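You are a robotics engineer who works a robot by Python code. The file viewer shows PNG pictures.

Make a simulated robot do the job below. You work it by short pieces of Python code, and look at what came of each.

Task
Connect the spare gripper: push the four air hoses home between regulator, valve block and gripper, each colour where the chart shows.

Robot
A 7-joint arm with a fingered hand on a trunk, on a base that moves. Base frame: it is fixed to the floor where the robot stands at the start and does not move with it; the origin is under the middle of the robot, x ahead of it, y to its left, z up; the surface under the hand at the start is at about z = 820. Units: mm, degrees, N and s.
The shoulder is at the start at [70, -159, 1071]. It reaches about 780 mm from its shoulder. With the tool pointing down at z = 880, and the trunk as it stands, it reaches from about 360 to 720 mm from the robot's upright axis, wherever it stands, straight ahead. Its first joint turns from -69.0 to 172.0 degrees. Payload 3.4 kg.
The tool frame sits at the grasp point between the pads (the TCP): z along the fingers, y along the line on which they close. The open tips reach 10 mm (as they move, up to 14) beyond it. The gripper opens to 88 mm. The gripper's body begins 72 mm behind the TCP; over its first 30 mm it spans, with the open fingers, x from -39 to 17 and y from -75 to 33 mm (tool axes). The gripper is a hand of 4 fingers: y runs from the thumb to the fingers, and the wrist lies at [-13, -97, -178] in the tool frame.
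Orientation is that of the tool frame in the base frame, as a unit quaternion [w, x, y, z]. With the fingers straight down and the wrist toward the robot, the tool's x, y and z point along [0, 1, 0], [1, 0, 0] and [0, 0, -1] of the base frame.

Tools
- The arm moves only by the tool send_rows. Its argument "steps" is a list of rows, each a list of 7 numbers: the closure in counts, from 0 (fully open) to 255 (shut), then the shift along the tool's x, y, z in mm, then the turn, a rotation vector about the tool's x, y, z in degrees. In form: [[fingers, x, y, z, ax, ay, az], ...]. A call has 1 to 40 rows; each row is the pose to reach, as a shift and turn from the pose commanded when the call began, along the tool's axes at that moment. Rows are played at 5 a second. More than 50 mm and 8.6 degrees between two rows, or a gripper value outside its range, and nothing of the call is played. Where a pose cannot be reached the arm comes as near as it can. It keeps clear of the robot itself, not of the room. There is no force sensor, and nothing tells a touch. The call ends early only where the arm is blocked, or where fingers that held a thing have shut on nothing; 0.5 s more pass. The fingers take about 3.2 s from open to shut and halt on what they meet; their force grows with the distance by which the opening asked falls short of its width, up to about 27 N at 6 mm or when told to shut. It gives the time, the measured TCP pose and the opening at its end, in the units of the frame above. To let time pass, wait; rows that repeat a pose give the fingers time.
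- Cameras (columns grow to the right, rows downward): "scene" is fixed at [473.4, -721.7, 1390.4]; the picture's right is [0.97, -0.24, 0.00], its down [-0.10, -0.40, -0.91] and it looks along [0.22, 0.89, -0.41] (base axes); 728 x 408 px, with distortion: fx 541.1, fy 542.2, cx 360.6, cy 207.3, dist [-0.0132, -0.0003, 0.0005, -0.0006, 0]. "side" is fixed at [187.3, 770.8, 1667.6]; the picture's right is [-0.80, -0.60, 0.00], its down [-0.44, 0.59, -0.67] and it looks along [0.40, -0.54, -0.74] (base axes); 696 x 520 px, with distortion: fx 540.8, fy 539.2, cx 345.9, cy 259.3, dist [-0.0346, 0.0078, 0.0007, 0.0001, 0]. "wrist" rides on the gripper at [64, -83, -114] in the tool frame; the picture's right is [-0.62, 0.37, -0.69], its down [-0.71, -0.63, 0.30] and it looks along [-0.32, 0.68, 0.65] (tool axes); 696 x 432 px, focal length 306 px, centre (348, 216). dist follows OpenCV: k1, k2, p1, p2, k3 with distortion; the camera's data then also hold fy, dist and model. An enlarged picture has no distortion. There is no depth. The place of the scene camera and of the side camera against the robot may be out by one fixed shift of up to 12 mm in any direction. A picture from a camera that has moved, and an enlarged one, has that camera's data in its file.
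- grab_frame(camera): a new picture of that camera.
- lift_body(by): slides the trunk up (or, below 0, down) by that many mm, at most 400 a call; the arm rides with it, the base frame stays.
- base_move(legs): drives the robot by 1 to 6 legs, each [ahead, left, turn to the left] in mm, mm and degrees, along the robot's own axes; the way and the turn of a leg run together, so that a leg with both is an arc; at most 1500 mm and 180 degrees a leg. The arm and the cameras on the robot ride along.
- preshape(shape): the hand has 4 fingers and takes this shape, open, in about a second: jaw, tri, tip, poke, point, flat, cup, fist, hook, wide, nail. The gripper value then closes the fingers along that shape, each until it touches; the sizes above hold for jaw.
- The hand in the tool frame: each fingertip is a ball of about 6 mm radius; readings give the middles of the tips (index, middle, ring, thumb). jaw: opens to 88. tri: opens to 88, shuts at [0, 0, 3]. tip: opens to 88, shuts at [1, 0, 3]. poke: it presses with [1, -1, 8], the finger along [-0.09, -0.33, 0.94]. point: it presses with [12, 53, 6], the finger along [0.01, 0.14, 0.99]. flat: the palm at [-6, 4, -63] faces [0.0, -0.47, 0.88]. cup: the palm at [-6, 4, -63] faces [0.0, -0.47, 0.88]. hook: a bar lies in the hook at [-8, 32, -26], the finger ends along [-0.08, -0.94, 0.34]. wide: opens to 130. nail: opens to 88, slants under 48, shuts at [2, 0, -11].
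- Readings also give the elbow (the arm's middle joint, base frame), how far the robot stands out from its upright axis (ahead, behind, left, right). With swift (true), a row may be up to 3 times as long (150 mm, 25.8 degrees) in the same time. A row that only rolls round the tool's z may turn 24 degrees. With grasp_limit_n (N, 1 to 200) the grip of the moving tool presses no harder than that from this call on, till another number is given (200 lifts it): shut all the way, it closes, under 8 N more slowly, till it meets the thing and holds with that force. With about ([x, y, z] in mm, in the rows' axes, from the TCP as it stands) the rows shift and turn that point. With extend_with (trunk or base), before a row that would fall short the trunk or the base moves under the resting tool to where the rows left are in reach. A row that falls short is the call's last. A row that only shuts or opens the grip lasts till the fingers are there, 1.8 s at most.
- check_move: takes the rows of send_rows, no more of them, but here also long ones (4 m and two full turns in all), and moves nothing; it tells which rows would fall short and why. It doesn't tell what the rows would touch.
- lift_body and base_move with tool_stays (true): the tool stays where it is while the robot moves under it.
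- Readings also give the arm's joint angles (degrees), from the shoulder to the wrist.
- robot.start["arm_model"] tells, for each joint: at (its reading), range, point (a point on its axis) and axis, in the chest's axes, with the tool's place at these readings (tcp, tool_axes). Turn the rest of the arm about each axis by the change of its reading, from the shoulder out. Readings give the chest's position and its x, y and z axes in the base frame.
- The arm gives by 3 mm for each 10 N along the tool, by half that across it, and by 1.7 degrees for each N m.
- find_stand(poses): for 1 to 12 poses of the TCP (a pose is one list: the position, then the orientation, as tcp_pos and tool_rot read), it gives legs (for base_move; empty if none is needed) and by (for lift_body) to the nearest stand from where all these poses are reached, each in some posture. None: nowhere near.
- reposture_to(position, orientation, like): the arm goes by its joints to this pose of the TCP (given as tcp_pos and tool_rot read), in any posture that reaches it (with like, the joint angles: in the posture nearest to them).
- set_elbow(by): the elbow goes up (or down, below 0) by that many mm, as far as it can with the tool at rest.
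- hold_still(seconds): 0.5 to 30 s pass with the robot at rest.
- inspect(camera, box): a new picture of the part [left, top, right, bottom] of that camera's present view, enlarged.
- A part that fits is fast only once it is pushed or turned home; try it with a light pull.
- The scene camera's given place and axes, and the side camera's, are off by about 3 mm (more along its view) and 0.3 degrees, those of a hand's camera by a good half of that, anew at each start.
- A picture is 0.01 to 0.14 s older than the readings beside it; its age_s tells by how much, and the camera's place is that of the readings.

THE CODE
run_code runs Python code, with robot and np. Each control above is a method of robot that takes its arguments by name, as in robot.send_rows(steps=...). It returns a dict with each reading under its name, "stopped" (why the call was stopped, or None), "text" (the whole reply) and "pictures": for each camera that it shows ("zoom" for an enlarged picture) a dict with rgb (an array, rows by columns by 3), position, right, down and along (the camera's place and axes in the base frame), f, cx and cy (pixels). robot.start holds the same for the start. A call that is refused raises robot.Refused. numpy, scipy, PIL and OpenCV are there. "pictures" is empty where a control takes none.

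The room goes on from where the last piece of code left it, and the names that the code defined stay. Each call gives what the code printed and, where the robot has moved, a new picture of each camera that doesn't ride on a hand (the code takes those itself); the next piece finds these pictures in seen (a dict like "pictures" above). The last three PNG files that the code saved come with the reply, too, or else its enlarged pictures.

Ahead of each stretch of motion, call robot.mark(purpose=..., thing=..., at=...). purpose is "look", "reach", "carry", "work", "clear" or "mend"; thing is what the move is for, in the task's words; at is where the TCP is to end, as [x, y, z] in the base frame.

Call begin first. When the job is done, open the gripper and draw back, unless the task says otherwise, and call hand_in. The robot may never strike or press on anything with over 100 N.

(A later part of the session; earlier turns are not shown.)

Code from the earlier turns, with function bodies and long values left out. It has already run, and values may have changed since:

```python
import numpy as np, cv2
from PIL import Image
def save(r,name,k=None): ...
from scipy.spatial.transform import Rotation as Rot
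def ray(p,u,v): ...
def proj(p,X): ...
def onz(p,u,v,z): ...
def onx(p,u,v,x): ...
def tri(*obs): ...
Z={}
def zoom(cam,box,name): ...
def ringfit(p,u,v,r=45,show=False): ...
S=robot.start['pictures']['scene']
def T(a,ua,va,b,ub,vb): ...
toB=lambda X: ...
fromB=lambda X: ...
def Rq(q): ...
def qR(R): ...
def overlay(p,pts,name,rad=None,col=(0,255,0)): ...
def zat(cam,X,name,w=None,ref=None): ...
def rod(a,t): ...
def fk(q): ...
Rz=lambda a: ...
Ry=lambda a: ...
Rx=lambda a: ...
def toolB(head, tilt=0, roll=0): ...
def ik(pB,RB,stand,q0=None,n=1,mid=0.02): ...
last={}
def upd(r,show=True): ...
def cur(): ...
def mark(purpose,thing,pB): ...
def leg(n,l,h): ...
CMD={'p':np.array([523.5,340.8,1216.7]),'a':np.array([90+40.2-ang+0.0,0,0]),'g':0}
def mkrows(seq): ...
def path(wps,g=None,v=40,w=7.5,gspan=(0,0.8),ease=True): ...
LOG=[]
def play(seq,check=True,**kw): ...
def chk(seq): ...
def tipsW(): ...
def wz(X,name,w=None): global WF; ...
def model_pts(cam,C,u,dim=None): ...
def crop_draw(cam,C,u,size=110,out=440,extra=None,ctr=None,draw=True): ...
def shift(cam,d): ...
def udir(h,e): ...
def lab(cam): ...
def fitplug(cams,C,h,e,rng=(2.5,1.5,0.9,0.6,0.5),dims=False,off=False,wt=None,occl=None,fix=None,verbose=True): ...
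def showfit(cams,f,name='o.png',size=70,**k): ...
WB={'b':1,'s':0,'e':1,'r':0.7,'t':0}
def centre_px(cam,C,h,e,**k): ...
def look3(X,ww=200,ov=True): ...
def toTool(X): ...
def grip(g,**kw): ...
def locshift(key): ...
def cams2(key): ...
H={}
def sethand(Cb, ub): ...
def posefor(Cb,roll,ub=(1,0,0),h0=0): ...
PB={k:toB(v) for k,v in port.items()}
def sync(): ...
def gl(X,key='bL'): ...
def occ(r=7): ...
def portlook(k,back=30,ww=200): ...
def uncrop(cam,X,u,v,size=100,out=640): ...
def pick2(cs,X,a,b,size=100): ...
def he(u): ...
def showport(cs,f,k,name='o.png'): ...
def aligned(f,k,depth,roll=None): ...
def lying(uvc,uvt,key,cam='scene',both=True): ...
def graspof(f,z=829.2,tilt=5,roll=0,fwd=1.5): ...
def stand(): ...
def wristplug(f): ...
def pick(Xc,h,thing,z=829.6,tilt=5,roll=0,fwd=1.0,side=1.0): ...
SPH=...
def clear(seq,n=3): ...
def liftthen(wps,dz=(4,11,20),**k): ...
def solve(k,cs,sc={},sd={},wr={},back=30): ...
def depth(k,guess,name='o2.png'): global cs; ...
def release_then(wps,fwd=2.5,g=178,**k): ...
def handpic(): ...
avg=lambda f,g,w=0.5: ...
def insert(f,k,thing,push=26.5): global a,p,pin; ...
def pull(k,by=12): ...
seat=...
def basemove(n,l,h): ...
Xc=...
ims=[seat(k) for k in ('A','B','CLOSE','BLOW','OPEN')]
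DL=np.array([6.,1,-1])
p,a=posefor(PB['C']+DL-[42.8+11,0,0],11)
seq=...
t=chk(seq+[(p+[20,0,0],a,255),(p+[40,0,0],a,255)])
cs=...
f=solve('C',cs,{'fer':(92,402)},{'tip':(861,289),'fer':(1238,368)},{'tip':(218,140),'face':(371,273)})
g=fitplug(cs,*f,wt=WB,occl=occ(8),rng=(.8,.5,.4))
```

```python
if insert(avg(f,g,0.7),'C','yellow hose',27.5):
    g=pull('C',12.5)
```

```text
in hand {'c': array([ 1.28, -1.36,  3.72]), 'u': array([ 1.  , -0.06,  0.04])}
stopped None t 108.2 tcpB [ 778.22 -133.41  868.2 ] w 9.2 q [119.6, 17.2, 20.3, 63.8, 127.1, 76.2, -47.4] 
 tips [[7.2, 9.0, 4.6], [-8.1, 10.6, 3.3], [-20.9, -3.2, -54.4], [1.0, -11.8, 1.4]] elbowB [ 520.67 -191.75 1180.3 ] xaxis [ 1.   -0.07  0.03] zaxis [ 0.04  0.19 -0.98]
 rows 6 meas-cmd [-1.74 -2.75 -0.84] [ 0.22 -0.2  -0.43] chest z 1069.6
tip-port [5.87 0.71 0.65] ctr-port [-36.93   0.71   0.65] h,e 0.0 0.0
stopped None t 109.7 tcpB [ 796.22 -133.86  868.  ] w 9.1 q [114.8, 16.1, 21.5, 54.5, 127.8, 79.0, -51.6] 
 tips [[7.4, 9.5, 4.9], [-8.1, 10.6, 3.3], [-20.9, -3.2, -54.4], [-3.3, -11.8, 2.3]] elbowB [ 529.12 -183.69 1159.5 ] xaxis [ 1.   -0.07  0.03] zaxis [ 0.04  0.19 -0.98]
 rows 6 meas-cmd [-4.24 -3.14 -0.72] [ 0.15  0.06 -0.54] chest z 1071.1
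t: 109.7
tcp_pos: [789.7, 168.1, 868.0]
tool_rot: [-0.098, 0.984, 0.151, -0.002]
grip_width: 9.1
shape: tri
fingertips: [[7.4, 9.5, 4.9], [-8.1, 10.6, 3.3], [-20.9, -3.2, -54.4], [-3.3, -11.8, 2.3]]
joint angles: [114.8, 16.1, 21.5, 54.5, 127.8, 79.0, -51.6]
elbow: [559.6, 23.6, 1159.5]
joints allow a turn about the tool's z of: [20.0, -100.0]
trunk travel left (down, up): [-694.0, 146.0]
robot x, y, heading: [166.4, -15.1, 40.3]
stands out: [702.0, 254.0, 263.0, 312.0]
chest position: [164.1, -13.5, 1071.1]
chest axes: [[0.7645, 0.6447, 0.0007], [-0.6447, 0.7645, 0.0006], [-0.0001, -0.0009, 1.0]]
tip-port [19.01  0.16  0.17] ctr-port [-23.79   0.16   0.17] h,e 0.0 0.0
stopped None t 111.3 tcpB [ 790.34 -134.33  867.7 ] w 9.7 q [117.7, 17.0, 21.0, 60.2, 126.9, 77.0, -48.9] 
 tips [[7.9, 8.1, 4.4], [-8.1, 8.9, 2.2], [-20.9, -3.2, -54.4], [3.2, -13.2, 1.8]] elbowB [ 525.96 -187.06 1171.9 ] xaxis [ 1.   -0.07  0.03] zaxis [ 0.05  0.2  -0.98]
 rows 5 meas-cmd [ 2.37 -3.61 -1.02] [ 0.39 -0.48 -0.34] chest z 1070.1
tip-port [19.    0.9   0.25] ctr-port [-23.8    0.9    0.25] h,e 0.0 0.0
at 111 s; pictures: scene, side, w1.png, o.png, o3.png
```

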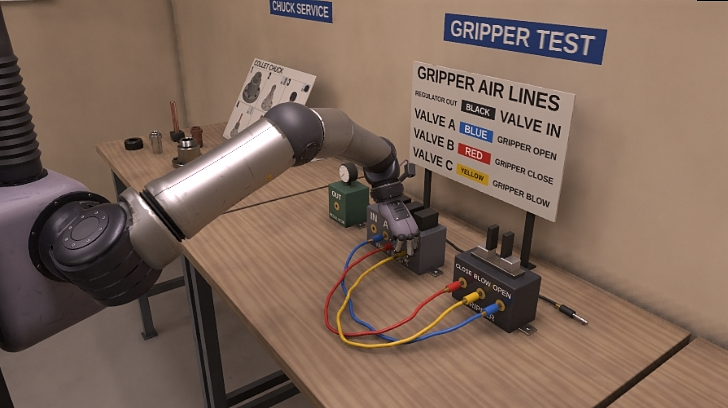

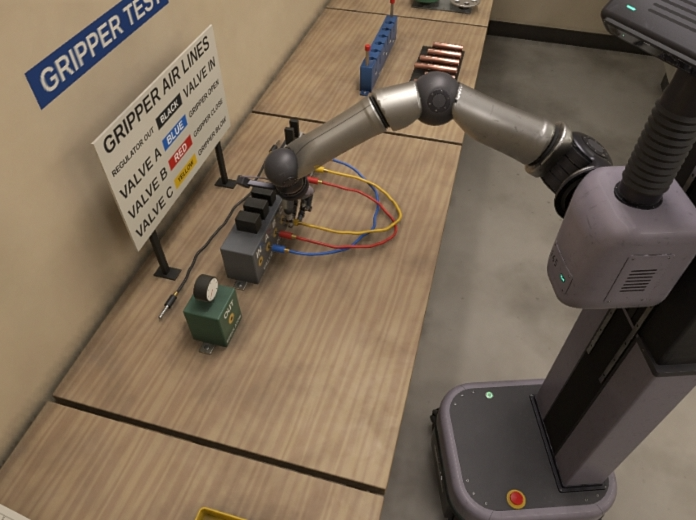

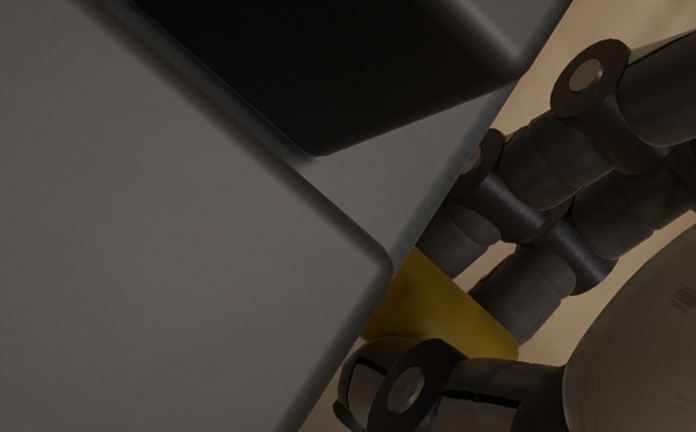

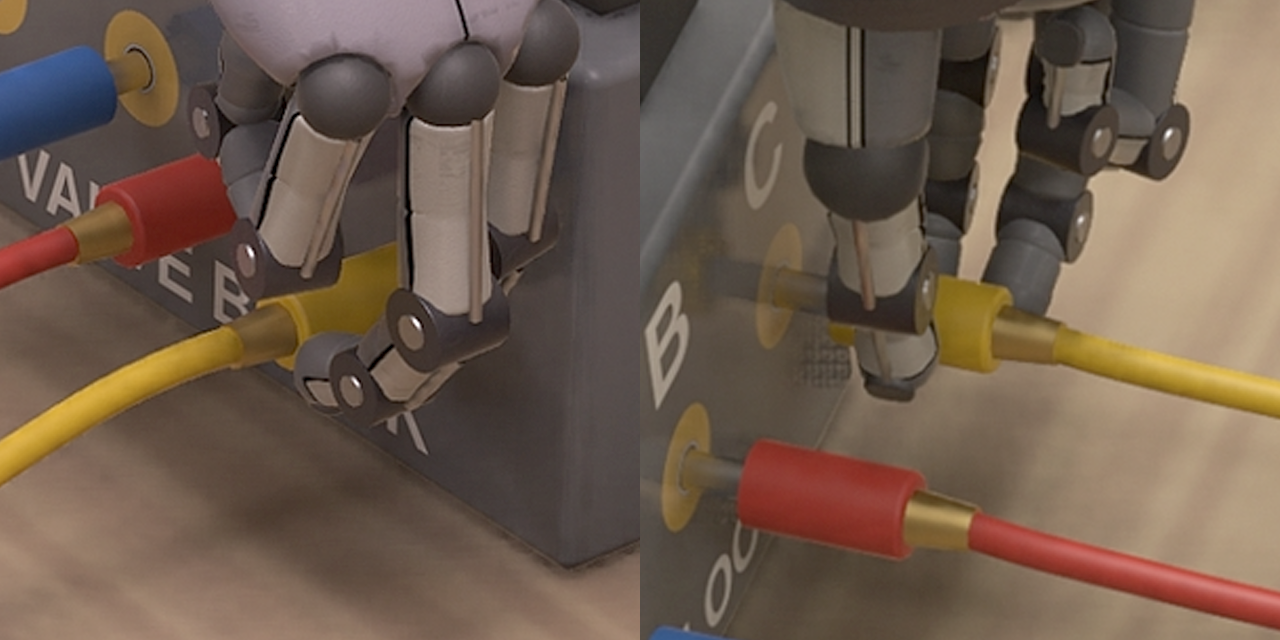

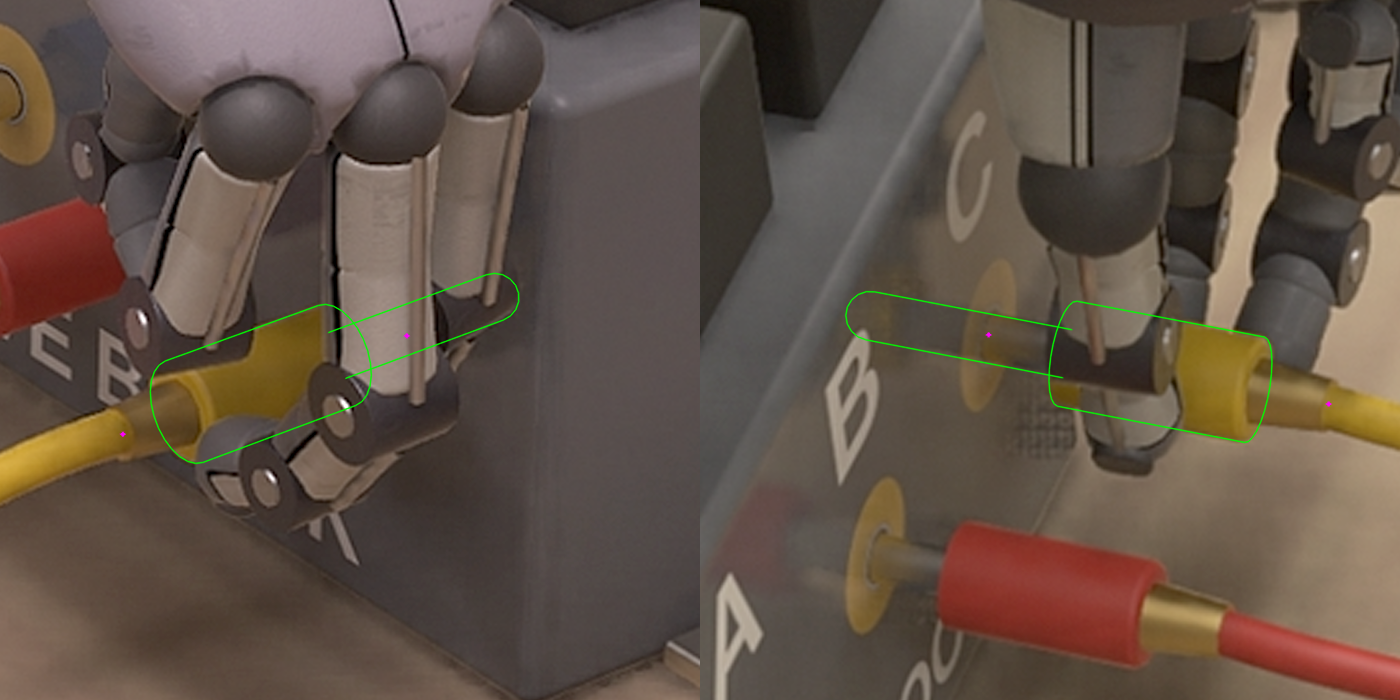

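```python
zoom('scene',[300,145,420,213],'g1');zoom('side',[140,245,256,332],'g2');zoom('side',[100,205,216,292],'g3')
```

```text
at 111 s; pictures: g1.png, g2.png, g3.png
```

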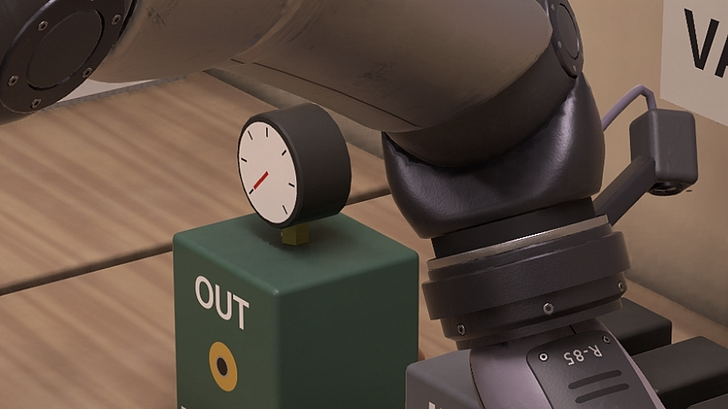

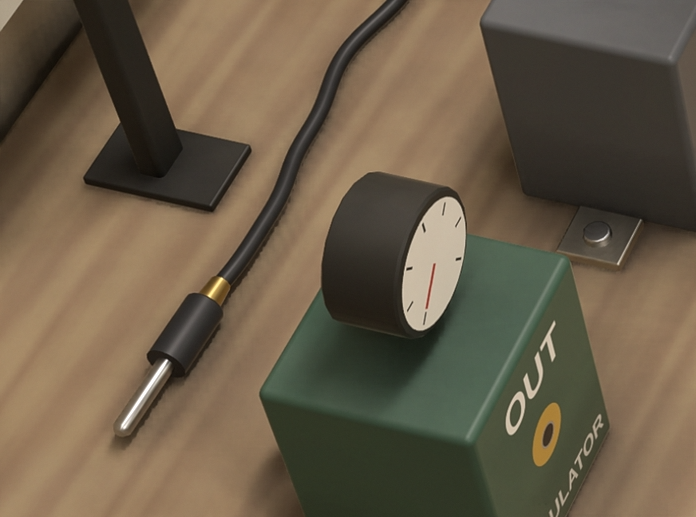

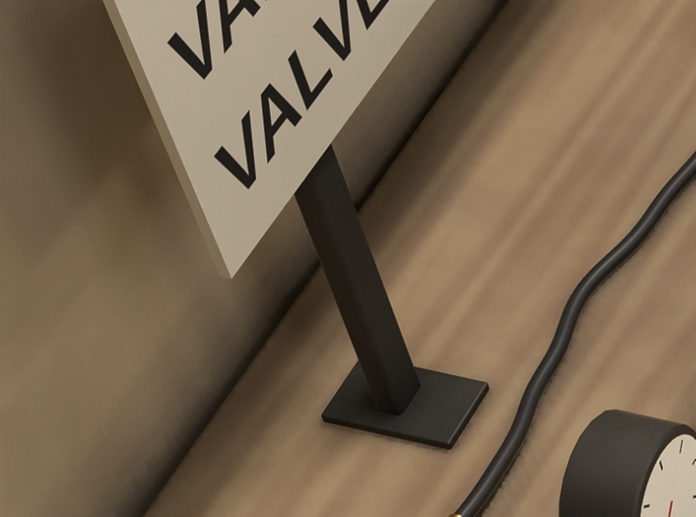

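```python
pw=np.array(last['tcp_pos']);Rw=Rq(last['tool_rot']);dlm=fromB([4.5,-1.5,-1.8])
def drawhand(cam,name):
    im=np.ascontiguousarray(np.asarray(cam['rgb']).astype(np.uint8)).copy();im=(255*(im/255.)**0.7).astype(np.uint8)
    for nm,c,rad in SPH[:4]:
        X=pw+Rw@c-dlm;uv=proj(cam,X)[0];cc=tuple(np.round(uv*16).astype(int).tolist())
        cv2.circle(im,cc,24,(0,255,0),-1,cv2.LINE_AA,4);cv2.circle(im,cc,int(16*rad*cam['f']/((X-cam['position'])@cam['along'])),(0,255,0),1,cv2.LINE_AA,4)
    Image.fromarray(im).save(name)
Xw=pw+Rw@[5,-80,-145]
drawhand(zat('scene',Xw,'k1',190),'k1.png');drawhand(zat('side',Xw,'k2',130),'k2.png')
zoom('scene',[385,135,505,203],'g4')
```

```text
at 111 s; pictures: k1.png, k2.png, g4.png
```

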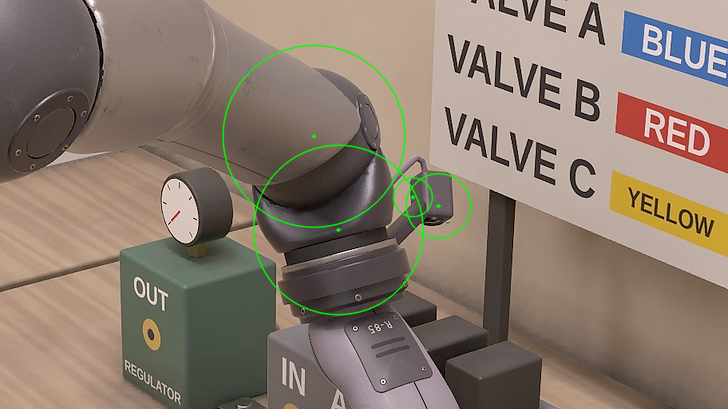

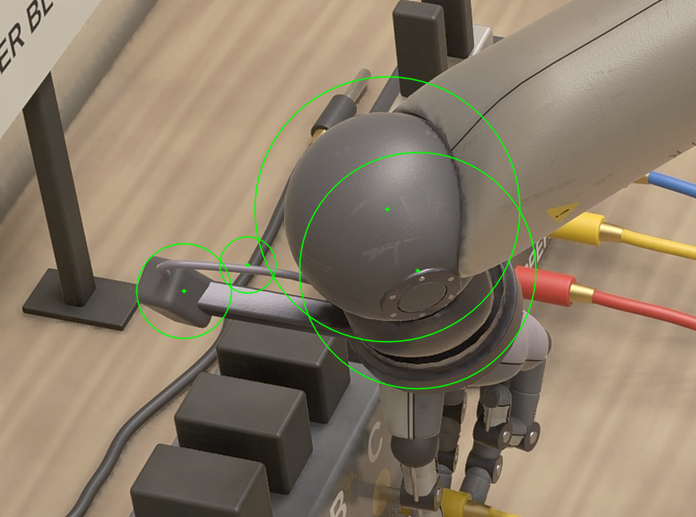

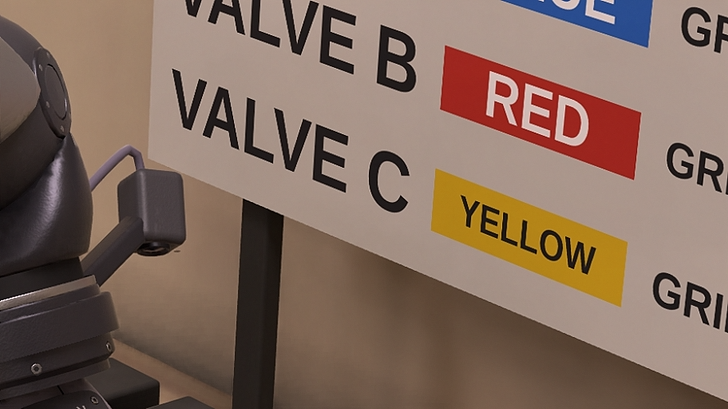

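```python
def TB(*a): X,e=T(*a); return toB(X),e[0]
print('gauge face',TB('g1',268,173,'g2',434,263),'sign corner',TB('g4',148,158,'g3',231,277))
print('gauge top back',toB(onz(Z['g2'],335,215,971)),toB(onz(Z['g2'],415,232,971)))
print('reg back corner',toB(onz(Z['g2'],261,394,911)),'valve back corner',toB(onz(Z['g2'],481,22,911)),'post',toB(onz(Z['g3'],400,415,826)),toB(onz(Z['g3'],420,385,826)))
for a_,b_ in [((421,211),(205,297)),((395,240),(340,325)),((436,198),(177,292))]:
    X,e=T('k1',*a_,'k2',*b_);print((X+dlm-pw)@Rw,e)
sh=locshift('OUT');ck=shift(Z['g2'],sh[1])
fk_=fitplug([ck],onz(ck,185,334,830.0),90,0,wt=WB,fix=[2,4],rng=(2,1.2,.8,.5));showfit([ck],fk_,out=500)
print('hose',[toB(onz(ck,u,v,826.5)).round(0) for u,v in [(228,277),(275,205),(300,145),(335,65),(400,3)]])
print('tabs',[toB(onz(ck,u,v,825)).round(0) for u,v in [(557,249),(622,264),(643,219)]],[toB(onz(Z['s1'],u,v,825)).round(0) for u,v in [(207,299),(238,317),(284,302)]])
```

```text
gauge face (array([833.73, 142.26, 943.74]), 0.56) sign corner (array([997.93, 102.25, 952.33]), 0.17)
gauge top back [854.77 152.18 971.  ] [830.12 151.96 971.  ]
reg back corner [879.53 178.11 911.  ] valve back corner [879.43  21.79 911.  ] post [1003.09   49.19  826.  ] [1002.96   34.79  826.  ]
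[  58.    -91.25 -120.42] [1.06, 1.06]
[  20.3   -71.39 -116.92] [7.57, 7.57]
[  68.4   -94.56 -122.69] [0.46, 0.46]
fit C [959.29 112.51 830.  ] h,e [87.62  0.  ] dims  off  med 0.006
hose [array([959.,  84., 826.]), array([958.,  51., 826.]), array([962.,  24., 826.]), array([967., -14., 826.]), array([958., -49., 826.])]
tabs [array([858.,  43., 825.]), array([834.,  43., 825.]), array([834.,  22., 825.])] [array([835., 106., 825.]), array([836.,  86., 825.]), array([858.,  86., 825.])]
at 111 s; pictures: o.png
```

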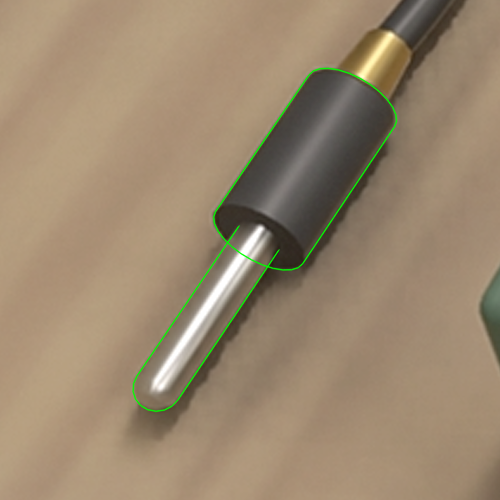

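```python
HS=[('cam',[68,-92,-122],17)]+[('brk',np.array([58,-90,-121])*(1-t)+np.array([18,-63,-123])*t,7.5) for t in np.linspace(0,1,6)]+[('cable',[66,-104,-140],3),('cable',[42,-96,-148],3)]
HS+=[('flange',np.array([-13,-55,-122])+22*(np.cos(t)*np.array([1,0,0])+np.sin(t)*np.array([0,.8,-.6])),15) for t in np.linspace(0,2*np.pi,14)]
HS+=[('link',[-13,-76,-150],35),('wrist',[-13,-97,-178],35),('palm',[-10,-30,-104],22),('palm',[2,0,-88],16),('palm',[-22,0,-88],16),('mcp',[10,20,-72],10),('mcp',[-29,19,-70],10),('mcp',[-10,23,-72],10),('thumb',[2,-40,-72],15),('thumb',[0,-36,-42],10),('thumb',[0,-28,-15],9),('thumb',[0,-20,3],7),('pip',[9,41,-38],9),('pip',[-9,46,-38],9),('dip',[8,31,-12],9),('dip',[-8,33,-12],9),('ring',[-27,24,-33],9)]
HC=np.array([h[1] for h in HS],float);HR=np.array([h[2] for h in HS]);HN=[h[0] for h in HS]
BX={'reg':([811,106,822],[881,179,912]),'valve':([811,-156,822],[881,22,912]),'sol':([823,-146,912],[869,-30,944]),'sign':([998,-318,952],[1004,102.5,1193]),'post':([1002,34,822],[1016,50,952])}
def clr(p,a,dl=(3,-1.5,-2.5),stem=False):
    C=np.vstack([HC,[[40,-5,5]]]) if stem else HC;RR=np.r_[HR,5] if stem else HR;N=HN+['stem']
    X=np.array(p)-dl+C@toolB(*a).T;o=[]
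    for b,(lo,hi) in BX.items():
        d=np.linalg.norm(X-np.clip(X,lo,hi),axis=1)-RR;i=d.argmin();o.append((round(float(d[i]),1),b,N[i]))
    dn=X[:,0]-np.clip(X[:,0],833,859);dr=np.maximum(np.hypot(X[:,1]-142.3,X[:,2]-943.7)-23.5,0);d=np.hypot(dn,dr)-RR;i=d.argmin();o.append((round(float(d[i]),1),'gauge',N[i]))
    return sorted(o)
pk=np.array([963.5,109.5,829.8])
for h in (88,82,76):
    for t in (5,0,-4):
        print(h,t,[ (r_,clr(pk,(h,t,r_))[0]) for r_ in (0,3,6)],clr(pk,(h,t,3))[1])
```

```text
88 5 [(0, (-2.0, 'gauge', 'cam')), (3, (4.9, 'gauge', 'cam')), (6, (12.2, 'gauge', 'cam'))] (21.0, 'reg', 'flange')
88 0 [(0, (4.4, 'gauge', 'cam')), (3, (9.5, 'gauge', 'cam')), (6, (15.5, 'gauge', 'cam'))] (20.3, 'reg', 'flange')
88 -4 [(0, (1.8, 'gauge', 'link')), (3, (9.7, 'gauge', 'link')), (6, (17.8, 'gauge', 'link'))] (20.7, 'reg', 'flange')
82 5 [(0, (7.4, 'gauge', 'link')), (3, (14.5, 'gauge', 'cam')), (6, (20.8, 'post', 'mcp'))] (18.7, 'reg', 'flange')
82 0 [(0, (1.9, 'gauge', 'link')), (3, (10.0, 'gauge', 'link')), (6, (18.2, 'gauge', 'link'))] (20.0, 'reg', 'flange')
82 -4 [(0, (-1.0, 'gauge', 'link')), (3, (7.5, 'gauge', 'link')), (6, (16.1, 'gauge', 'link'))] (20.8, 'reg', 'flange')
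76 5 [(0, (1.5, 'gauge', 'link')), (3, (9.4, 'gauge', 'link')), (6, (17.5, 'gauge', 'link'))] (18.1, 'reg', 'flange')
76 0 [(0, (-1.5, 'gauge', 'link')), (3, (7.1, 'gauge', 'link')), (6, (15.7, 'gauge', 'link'))] (20.1, 'reg', 'flange')
76 -4 [(0, (-2.1, 'gauge', 'link')), (3, (6.7, 'gauge', 'link')), (6, (15.4, 'gauge', 'link'))] (21.2, 'reg', 'flange')
at 111 s; pictures: none, as the robot has not moved
```

```python
print('tray',[toB(onz(S,u,v,823)).round(0) for u,v in [(190,203),(246,190),(174,188)]])
ak=np.array([83,4,3.5])
route=[((770,66,940),(75,4,3)),((900,76,925),ak),(pk,ak),((935,112,930),(85,15,3)),((915,130,1100),(88,35,0)),((890,135,1260),(88,50,0)),((830,125,1350),(80,55,0)),((720,125,1375),(55,55,0)),((690,230,1375),(15,55,0)),((700,150,1310),(0,50,0)),((715,60,1200),(-10,42,3)),((735,0,1050),(-12,28,8)),((760,-5,868),(-5,2,8)),((620,390,830),(80,5,0)),((800,140,868),(-5,2,14))]
for st in [(255,110,22,1071),(245,140,22,1071)]:
    q=[120,25,45,90,70,60,-60];print(st)
    for p_,a_ in route:
        o=ik(p_,toolB(*a_),st,q)[0];q=o[2];print('  ',np.array(p_),o[0],o[1],o[2],o[3])
```

```text
tray [array([564., 464., 823.]), array([720., 461., 823.]), array([563., 591., 823.])]
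(255, 110, 22, 1071)
   [770  66 940] 0.0 19 [128.  70.  59. 125.  68.  83. -87.] [ 570. -208. 1132.]
   [900  76 925] 0.0 51 [ 117.   56.   59.   91.   75.   64. -110.] [ 613. -152. 1139.]
   [963.5 109.5 829.8] 0.0 59 [ 102.   39.   55.   66.   80.   48. -113.] [ 652.  -72. 1104.]
   [935 112 930] 0.0 58 [ 112.   52.   63.   82.   81.   53. -113.] [ 625. -134. 1131.]
   [ 915  130 1100] 0.0 52 [ 118.   59.   82.   83.   92.   59. -118.] [ 604. -162. 1147.]
   [ 890  135 1260] 0.0 44 [ 126.   53.   93.   69.  102.   68. -117.] [ 600. -143. 1186.]
   [ 830  125 1350] 0.0 34 [ 136.   51.   97.   72.   95.   77. -101.] [ 578. -146. 1217.]
   [ 720  125 1375] 0.0 15 [151.  48.  95.  92.  83. 100. -65.] [ 541. -148. 1256.]
   [ 690  230 1375] 0.0 4 [166.   3.  61.  65.  98. 111. -35.] [ 450.   27. 1341.]
   [ 700  150 1310] 3.3 0 [170.  11.  51.  83. 105. 115. -22.] [ 453.  -18. 1343.]
   [ 715   60 1200] 0.0 0 [170.  29.  44. 107. 108. 114.  -5.] [ 483.  -96. 1319.]
   [ 735    0 1050] 0.0 8 [162.  50.  35. 121. 100. 106.   0.] [ 530. -169. 1248.]
   [760  -5 868] 0.0 31 [139.  45.  22. 109. 102.  82. -21.] [ 593. -129. 1210.]
   [620 390 830] 0.0 19 [106.  -4.  64.  98.  73.  84. -42.] [ 611.  133. 1137.]
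   [800 140 868] 0.0 33 [122.  27.  40.  87. 113.  82. -20.] [ 634.  -26. 1188.]
(245, 140, 22, 1071)
   [770  66 940] 0.0 20 [124.  76.  63. 124.  66.  84. -94.] [ 545. -197. 1112.]
   [900  76 925] 0.0 52 [ 116.   60.   60.   90.   75.   63. -115.] [ 596. -136. 1131.]
   [963.5 109.5 829.8] 0.0 54 [ 101.   42.   56.   64.   82.   47. -118.] [ 639.  -55. 1100.]
   [935 112 930] 0.0 53 [ 111.   55.   64.   80.   83.   53. -119.] [ 610. -116. 1125.]
   [ 915  130 1100] 0.0 48 [ 117.   61.   83.   80.   95.   60. -124.] [ 589. -141. 1141.]
   [ 890  135 1260] 0.0 44 [ 126.   54.   93.   65.  103.   69. -123.] [ 588. -119. 1182.]
   [ 830  125 1350] 0.0 34 [ 136.   53.   97.   69.   97.   78. -106.] [ 566. -124. 1212.]
   [ 720  125 1375] 0.0 15 [151.  52.  96.  92.  82. 100. -69.] [ 531. -134. 1243.]
   [ 690  230 1375] 0.0 3 [167.  10.  62.  71.  95. 111. -35.] [ 449.   28. 1341.]
   [ 700  150 1310] 6.7 0 [170.  18.  51.  87. 101. 115. -23.] [ 453.  -15. 1338.]
   [ 715   60 1200] 6.4 0 [170.  34.  43. 108. 102. 115.  -8.] [ 480.  -89. 1306.]
   [ 735    0 1050] 0.0 5 [164.  57.  33. 121.  94. 110.  -5.] [ 517. -164. 1224.]
   [760  -5 868] 0.0 28 [142.  49.  19. 108.  99.  82. -25.] [ 575. -119. 1204.]
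   [620 390 830] 0.0 23 [110.  -0.  60. 104.  73.  80. -40.] [ 607.  142. 1156.]
   [800 140 868] 0.0 34 [123.  30.  37.  88. 112.  81. -23.] [ 622.  -16. 1189.]
at 111 s; pictures: none, as the robot has not moved
```

```python
seq=release_then([([735,-135,925],[22,3,7]),([655,-150,940],[62,4,3])],g=184,v=40,w=8.3)
t=chk(seq)
if 'every row' in t:
    mark('clear','yellow hose',seq[-1][0]); r=play(seq)
    e0=np.mean([l[2] for l in LOG[-5:] if abs(l[2][0])<2],0);print(e0)
    CMD['p']=CMD['p']+[e0[0],e0[1],-0.7];CMD['a']=CMD['a']+[-0.25,0,0]
    mark('reach','black hose',pk); r=basemove(250,120,22)
    ims=[seat(k) for k in ('A','B','C')];Image.fromarray(np.hstack(ims)).save('o5.png')
```

```text
14 every row is in reach
fingertips at the last pose, as now bent (base frame): [[672.0, 105.0, 936.0], [671.0, 89.0, 935.0], [660.0, 73.0, 992.0], [651.0, 102.0, 937.0]]
stopped None t 114.7 tcpB [ 652.16 -152.31  938.9 ] w 24.7 q [163.4, 32.1, 9.1, 126.3, 88.9, 49.5, -67.9] 
 tips [[7.1, 19.3, 3.5], [-8.5, 19.3, 3.4], [-20.9, -6.9, -47.0], [-0.3, -19.5, 3.2]] elbowB [ 400.34 -307.96 1292.8 ] xaxis [0.48 0.88 0.08] zaxis [-0.01  0.09 -1.  ]
 rows 14 meas-cmd [-2.84 -2.31 -1.1 ] [ 0.48 -0.23 -0.29] chest z 1071.9
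[-1.18 -2.91 -1.38]
stopped None t 116.9 tcpB [756.99  67.55 938.7 ] w 24.7 q [163.5, 32.1, 9.0, 126.2, 88.9, 49.5, -68.0] 
 tips [[7.1, 19.3, 3.5], [-8.5, 19.3, 3.4], [-20.9, -6.9, -47.0], [-0.3, -19.5, 3.2]] elbowB [ 513.45 -101.7  1294.2 ] xaxis [0.43 0.9  0.08] zaxis [-0.01  0.09 -1.  ]
(np.float64(251.77785935454898), np.float64(116.63875658991302), np.float64(21.940024418889678), 1072.1) meas-cmd [-2.86  0.31 -0.6 ]
A depth etc [20.33  0.9  -0.57] [-0.61  0.57]
B depth etc [18.86  0.6  -0.09] [-0.96  0.71]
C depth etc [19.22  1.17 -0.25] [-2.66  1.29]
at 117 s; pictures: scene, side, h1.png, h2.png, o5.png
```

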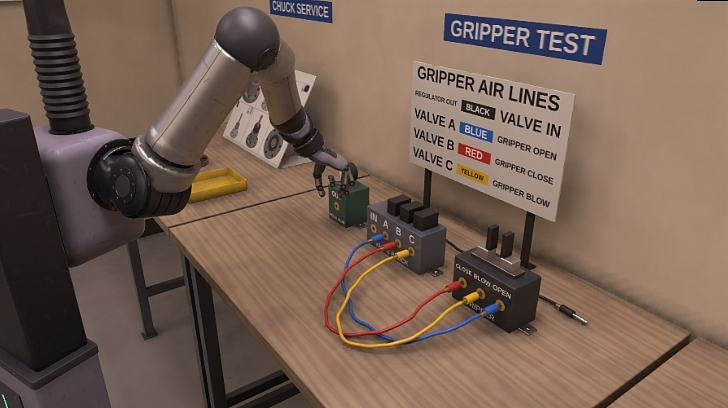

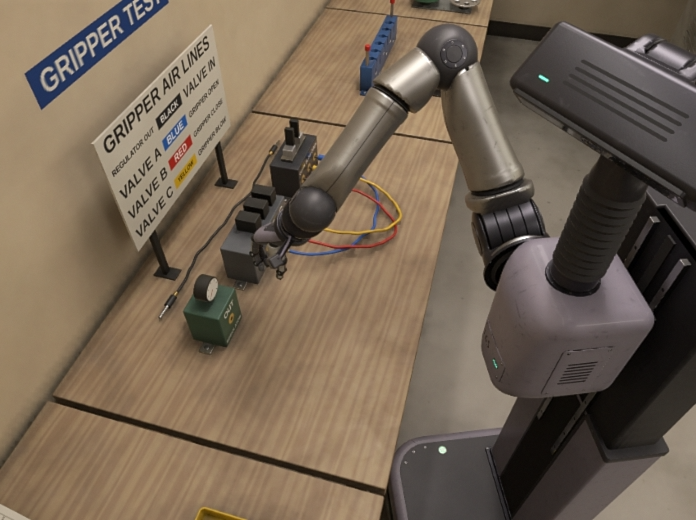

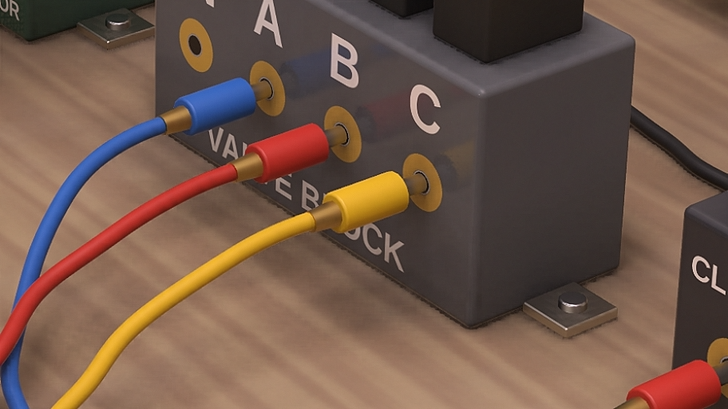

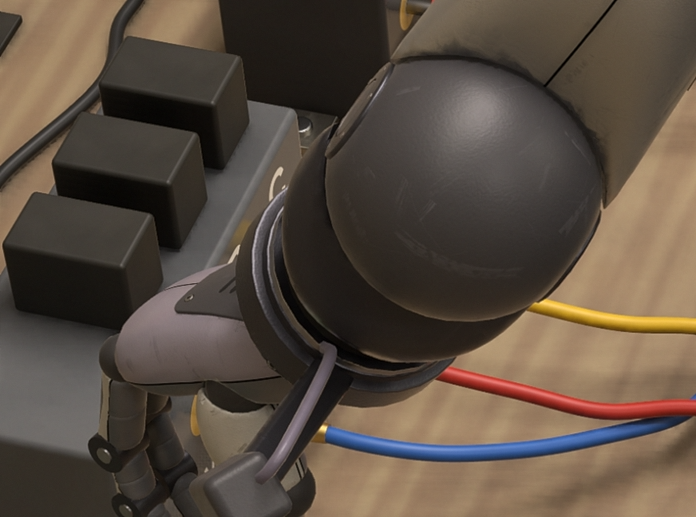

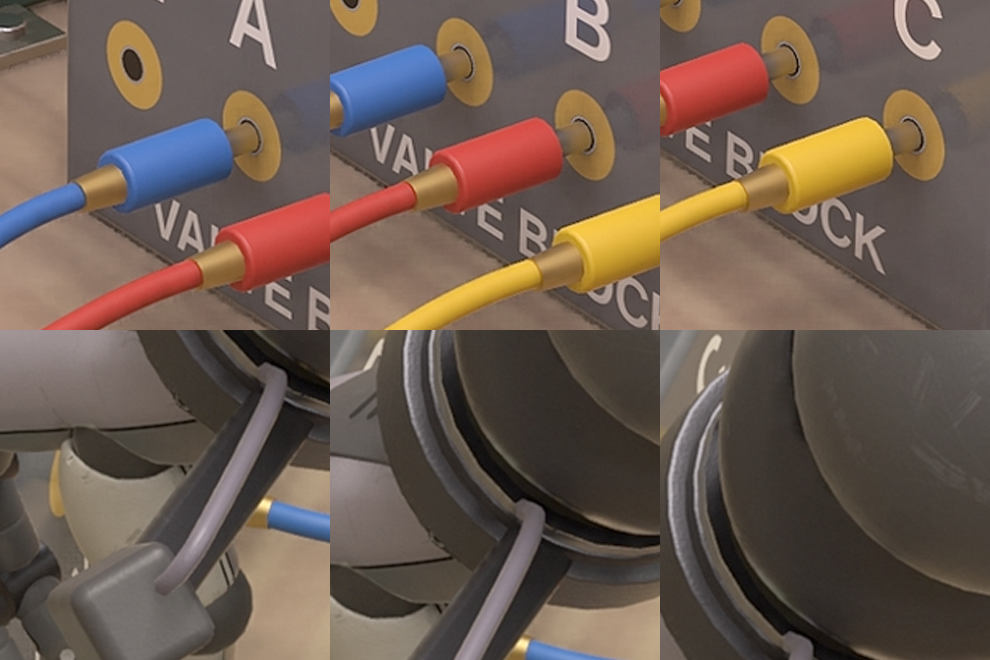

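```python
CMD['p']=CMD['p']+[-2,0.3,-0.3]
print(Rot.from_matrix(cur()[1]@toolB(*CMD['a']).T).as_rotvec(degrees=True))
def clrseq(seq,**k):
    o=[(clr(p,a,**k)[0],i) for i,(p,a,g) in enumerate(seq)];print(sorted(o)[:4]);return min(o)[0][0]
pk=np.array([962.8,109.5,829.8])
seq=path([([850,72,938],[78,4,3.5]),([915,86,915],ak),([952,102,875],ak),(pk+[0,0,17],ak)],v=30)
m=clrseq(seq);t=chk(seq+[(pk,ak,178)])
if m>10 and 'every row' in t:
    r=play(seq); DL=np.array([3,-1.5,-2.5]); Xc=wristplug(fk_)
    zat('side',fromB([900,130,900]),'h2');zat('scene',fromB([880,130,930]),'h1')
    Image.open('o.png').save('o4.png')
```

```text
[ 0.47 -0.25  0.01]
[((12.7, 'reg', 'thumb'), 5), ((15.8, 'reg', 'thumb'), 6), ((16.1, 'sign', 'mcp'), 7), ((17.3, 'sign', 'mcp'), 8)]
11 every row is in reach
fingertips at the last pose, as now bent (base frame): [[871.0, 469.0, 826.0], [875.0, 454.0, 826.0], [858.0, 432.0, 876.0], [836.0, 452.0, 829.0]]
stopped None t 119.5 tcpB [962.76 110.76 846.7 ] w 24.8 q [115.0, 29.5, 27.9, 65.4, 104.0, 35.8, -116.6] 
 tips [[7.1, 19.3, 3.5], [-8.5, 19.3, 3.4], [-20.9, -6.9, -47.0], [-0.3, -19.5, 3.2]] elbowB [ 638.66  -28.38 1153.7 ] xaxis [0.13 0.99 0.08] zaxis [-0.05  0.08 -1.  ]
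 rows 10 meas-cmd [-0.04  1.26 -0.1 ] [ 0.39 -0.27 -0.15] chest z 1072.7
fit C [962.86 110.25 828.46] h,e [87.21  0.  ] dims  off  med 0.0
wrist says (cmd frame) [963.38 108.57 827.6 ] minus fixed [ 4.09 -3.94 -2.4 ] h 87.21238812576796
at 119 s; pictures: scene, side, h2.png, h1.png, o4.png
```

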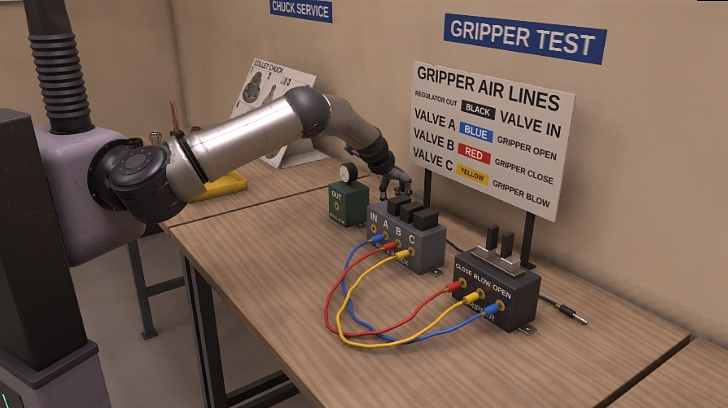

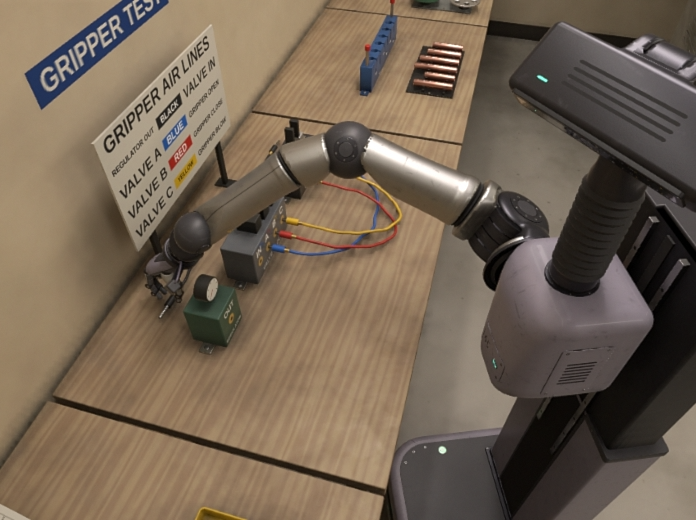

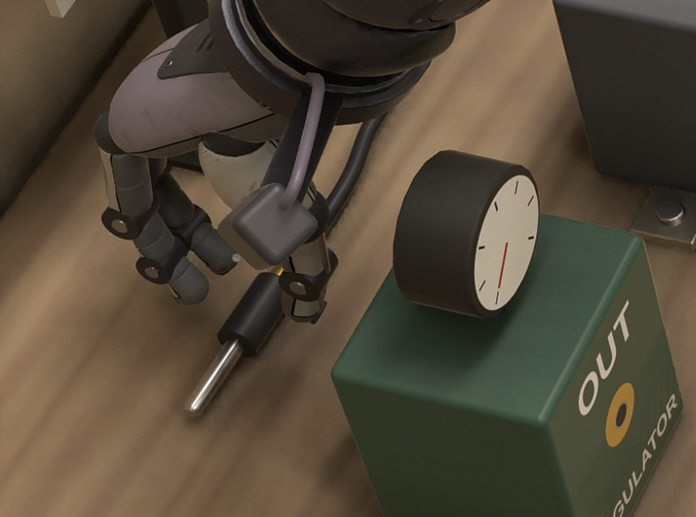

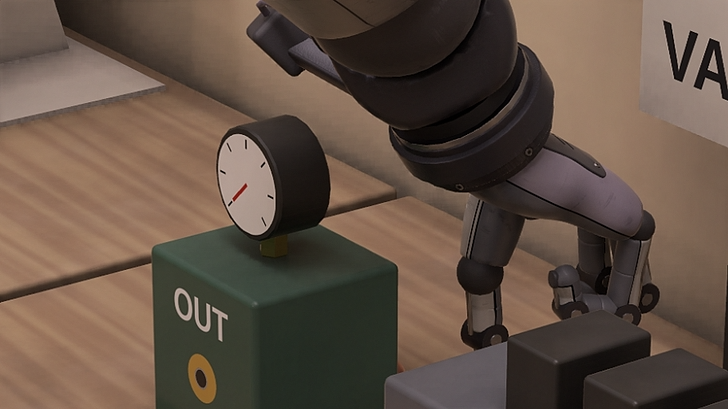

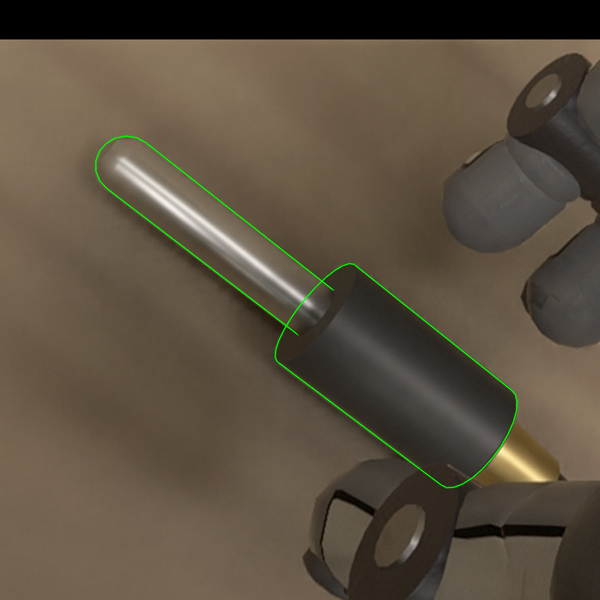

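```python
cc,e=TB('h1',281,36,'h2',268,224);cc2=cc+[1.5,-2.5,-18]
gap=np.hypot(cc2[0]-859,max(np.hypot(cc2[1]-142.3,cc2[2]-943.7)-23.5,0))-17;print(cc,e,gap)
if gap>7:
    r=pick(Xc,83,'black hose',828.7,tilt=3.5,roll=3.3,fwd=1.5,side=1.5)
    w=handpic();zat('side',fromB([940,125,860]),'h2')
```

```text
[877.96 182.71 985.2 ] 0.57 12.39141767159466
stopped None t 122.2 tcpB [967.12 107.1  831.3 ] w 9.4 q [112.6, 28.9, 27.4, 64.0, 103.0, 34.4, -115.7] 
 tips [[6.8, 8.9, 3.8], [-7.9, 11.3, 3.3], [-21.1, -5.0, -51.9], [0.1, -11.6, 1.5]] elbowB [ 644.14  -24.3  1149.6 ] xaxis [0.13 0.99 0.07] zaxis [-0.04  0.07 -1.  ]
 rows 5 meas-cmd [2.44 0.2  2.6 ] [ 0.26 -0.38 -0.17] chest z 1072.8
at 122 s; pictures: scene, side, w1.png, h2.png
```

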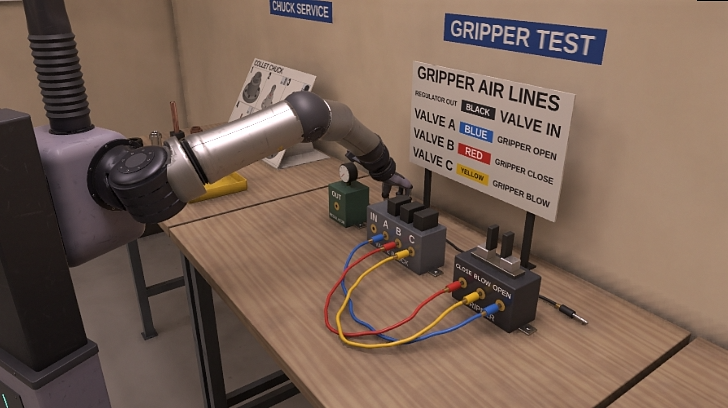

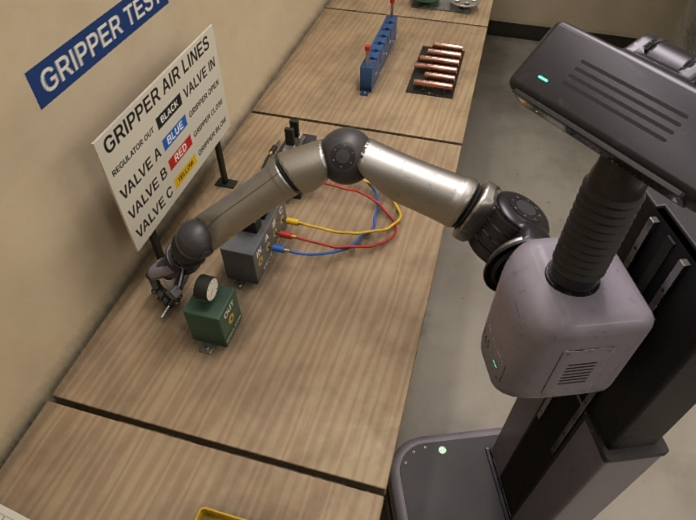

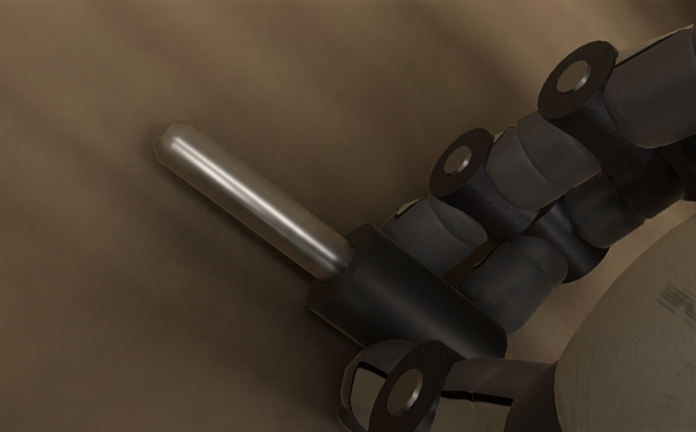

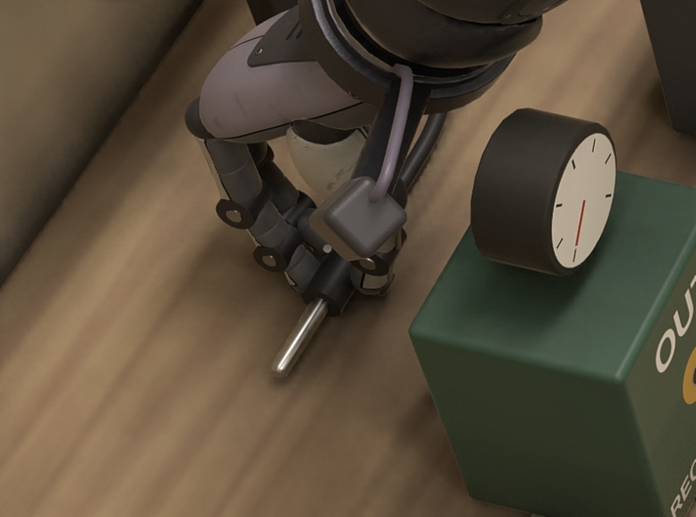

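```python
seq=liftthen([([952,110,878],[84,7,3.3]),([934,116,935],[86,15,3]),([924,126,1010],[88,26,1]),([918,135,1100],[88,36,0])],v=24,w=6)
m=clrseq(seq,stem=True);t=chk(seq)
if m>10 and 'every row' in t:
    mark('carry','black hose',seq[-1][0]); r=play(seq); w=handpic()
```

```text
[((7.0, 'sign', 'pip'), 6), ((12.3, 'sign', 'pip'), 7), ((13.4, 'sign', 'mcp'), 4), ((14.1, 'sign', 'pip'), 5)]
16 every row is in reach
fingertips at the last pose, as now bent (base frame): [[810.0, 472.0, 1102.0], [816.0, 461.0, 1094.0], [814.0, 415.0, 1130.0], [792.0, 459.0, 1099.0]]
at 122 s; pictures: scene, side
```

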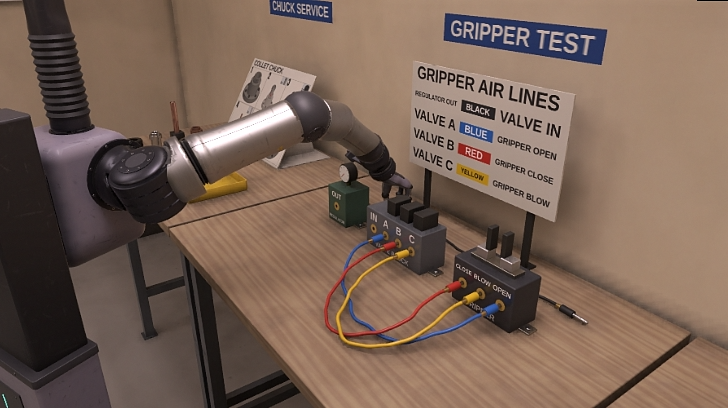

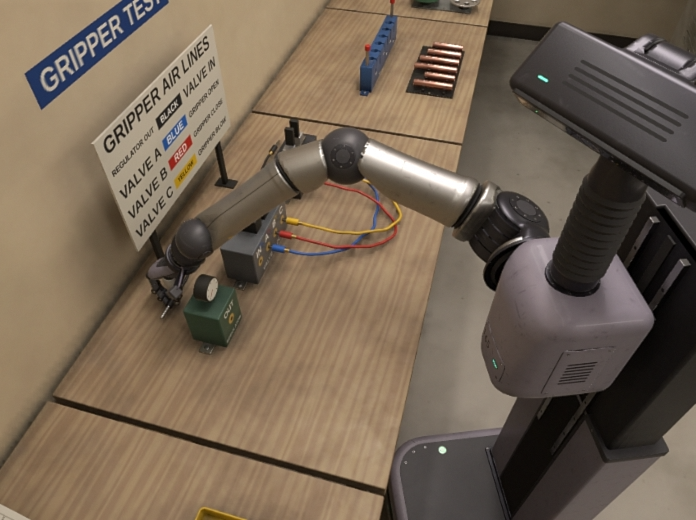

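```python
seq=liftthen([([947,109,874],[84,7,3.3]),([930,111,902],[85,11,3]),([924,116,940],[86,16,3]),([920,126,1010],[88,26,1]),([918,135,1100],[88,36,0])],v=24,w=6)
m=clrseq(seq,stem=True)
if m>11:
    mark('carry','black hose',seq[-1][0]); r=play(seq); w=handpic()
```

```text
[((15.2, 'reg', 'thumb'), 5), ((15.4, 'gauge', 'cam'), 0), ((15.7, 'reg', 'thumb'), 6), ((18.0, 'gauge', 'cam'), 1)]
stopped None t 125.9 tcpB [ 918.11  134.64 1100.8 ] w 9.5 q [143.4, 49.6, 40.0, 80.6, 118.7, 41.4, -125.8] 
 tips [[9.3, 9.7, 4.5], [-7.9, 11.3, 3.3], [-21.3, -3.7, -54.2], [0.1, -11.6, 1.5]] elbowB [ 570.51 -139.08 1215.2 ] xaxis [0.03 0.81 0.59] zaxis [ 0.02  0.59 -0.81]
 rows 16 meas-cmd [ 0.11 -0.36  0.8 ] [ 0.11 -0.05  0.03] chest z 1071.7
at 126 s; pictures: scene, side, w1.png
```

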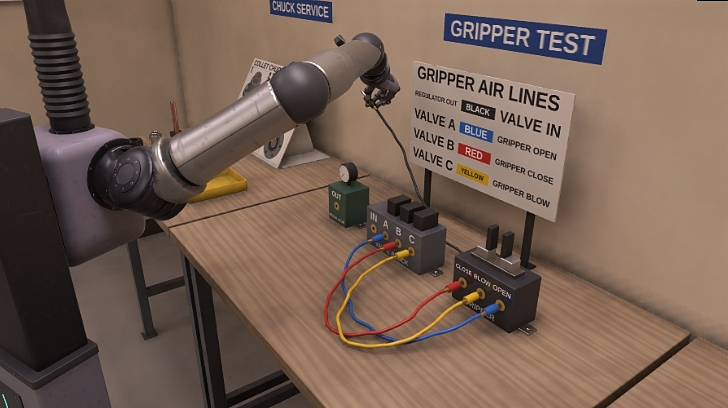

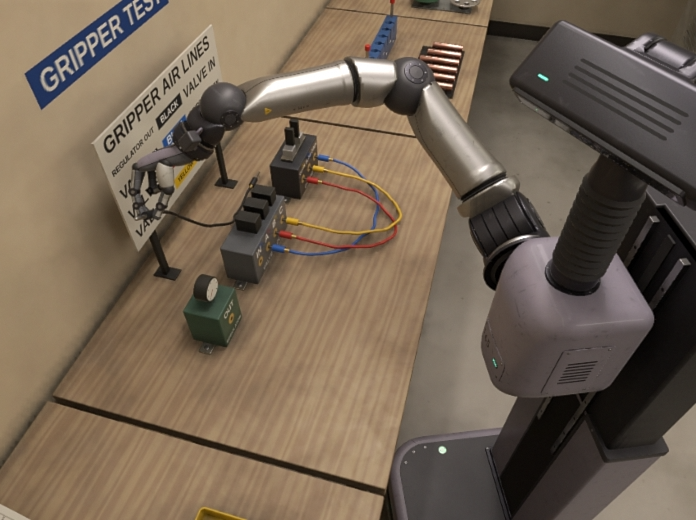

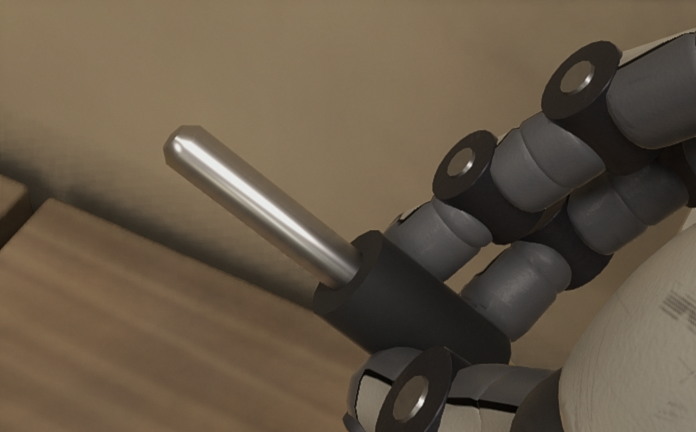

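```python
seq=path([([908,148,1235],[88,50,0]),([885,160,1345],[86,58,0])],v=30,w=6)
t=chk(seq)
if 'every row' in t:
    mark('carry','black hose',seq[-1][0]); r=play(seq); w=handpic()
    zoom('side',[130,170,290,290],'h2');zoom('scene',[320,130,480,220],'h1')
```

```text
10 every row is in reach
fingertips at the last pose, as now bent (base frame): [[770.0, 481.0, 1350.0], [775.0, 473.0, 1337.0], [777.0, 415.0, 1357.0], [752.0, 469.0, 1345.0]]
stopped None t 128.5 tcpB [ 884.15  156.98 1346.8 ] w 9.5 q [148.9, 38.5, 55.6, 52.9, 135.6, 57.4, -123.6] 
 tips [[9.3, 9.7, 4.5], [-7.9, 11.3, 3.3], [-21.3, -3.7, -54.2], [0.1, -11.6, 1.5]] elbowB [ 555.67  -95.26 1265.4 ] xaxis [0.04 0.52 0.85] zaxis [ 0.07  0.85 -0.52]
 rows 10 meas-cmd [-0.85 -3.02  1.8 ] [ 0.65 -0.11 -0.34] chest z 1071.3
at 129 s; pictures: scene, side, w1.png, h2.png, h1.png
```

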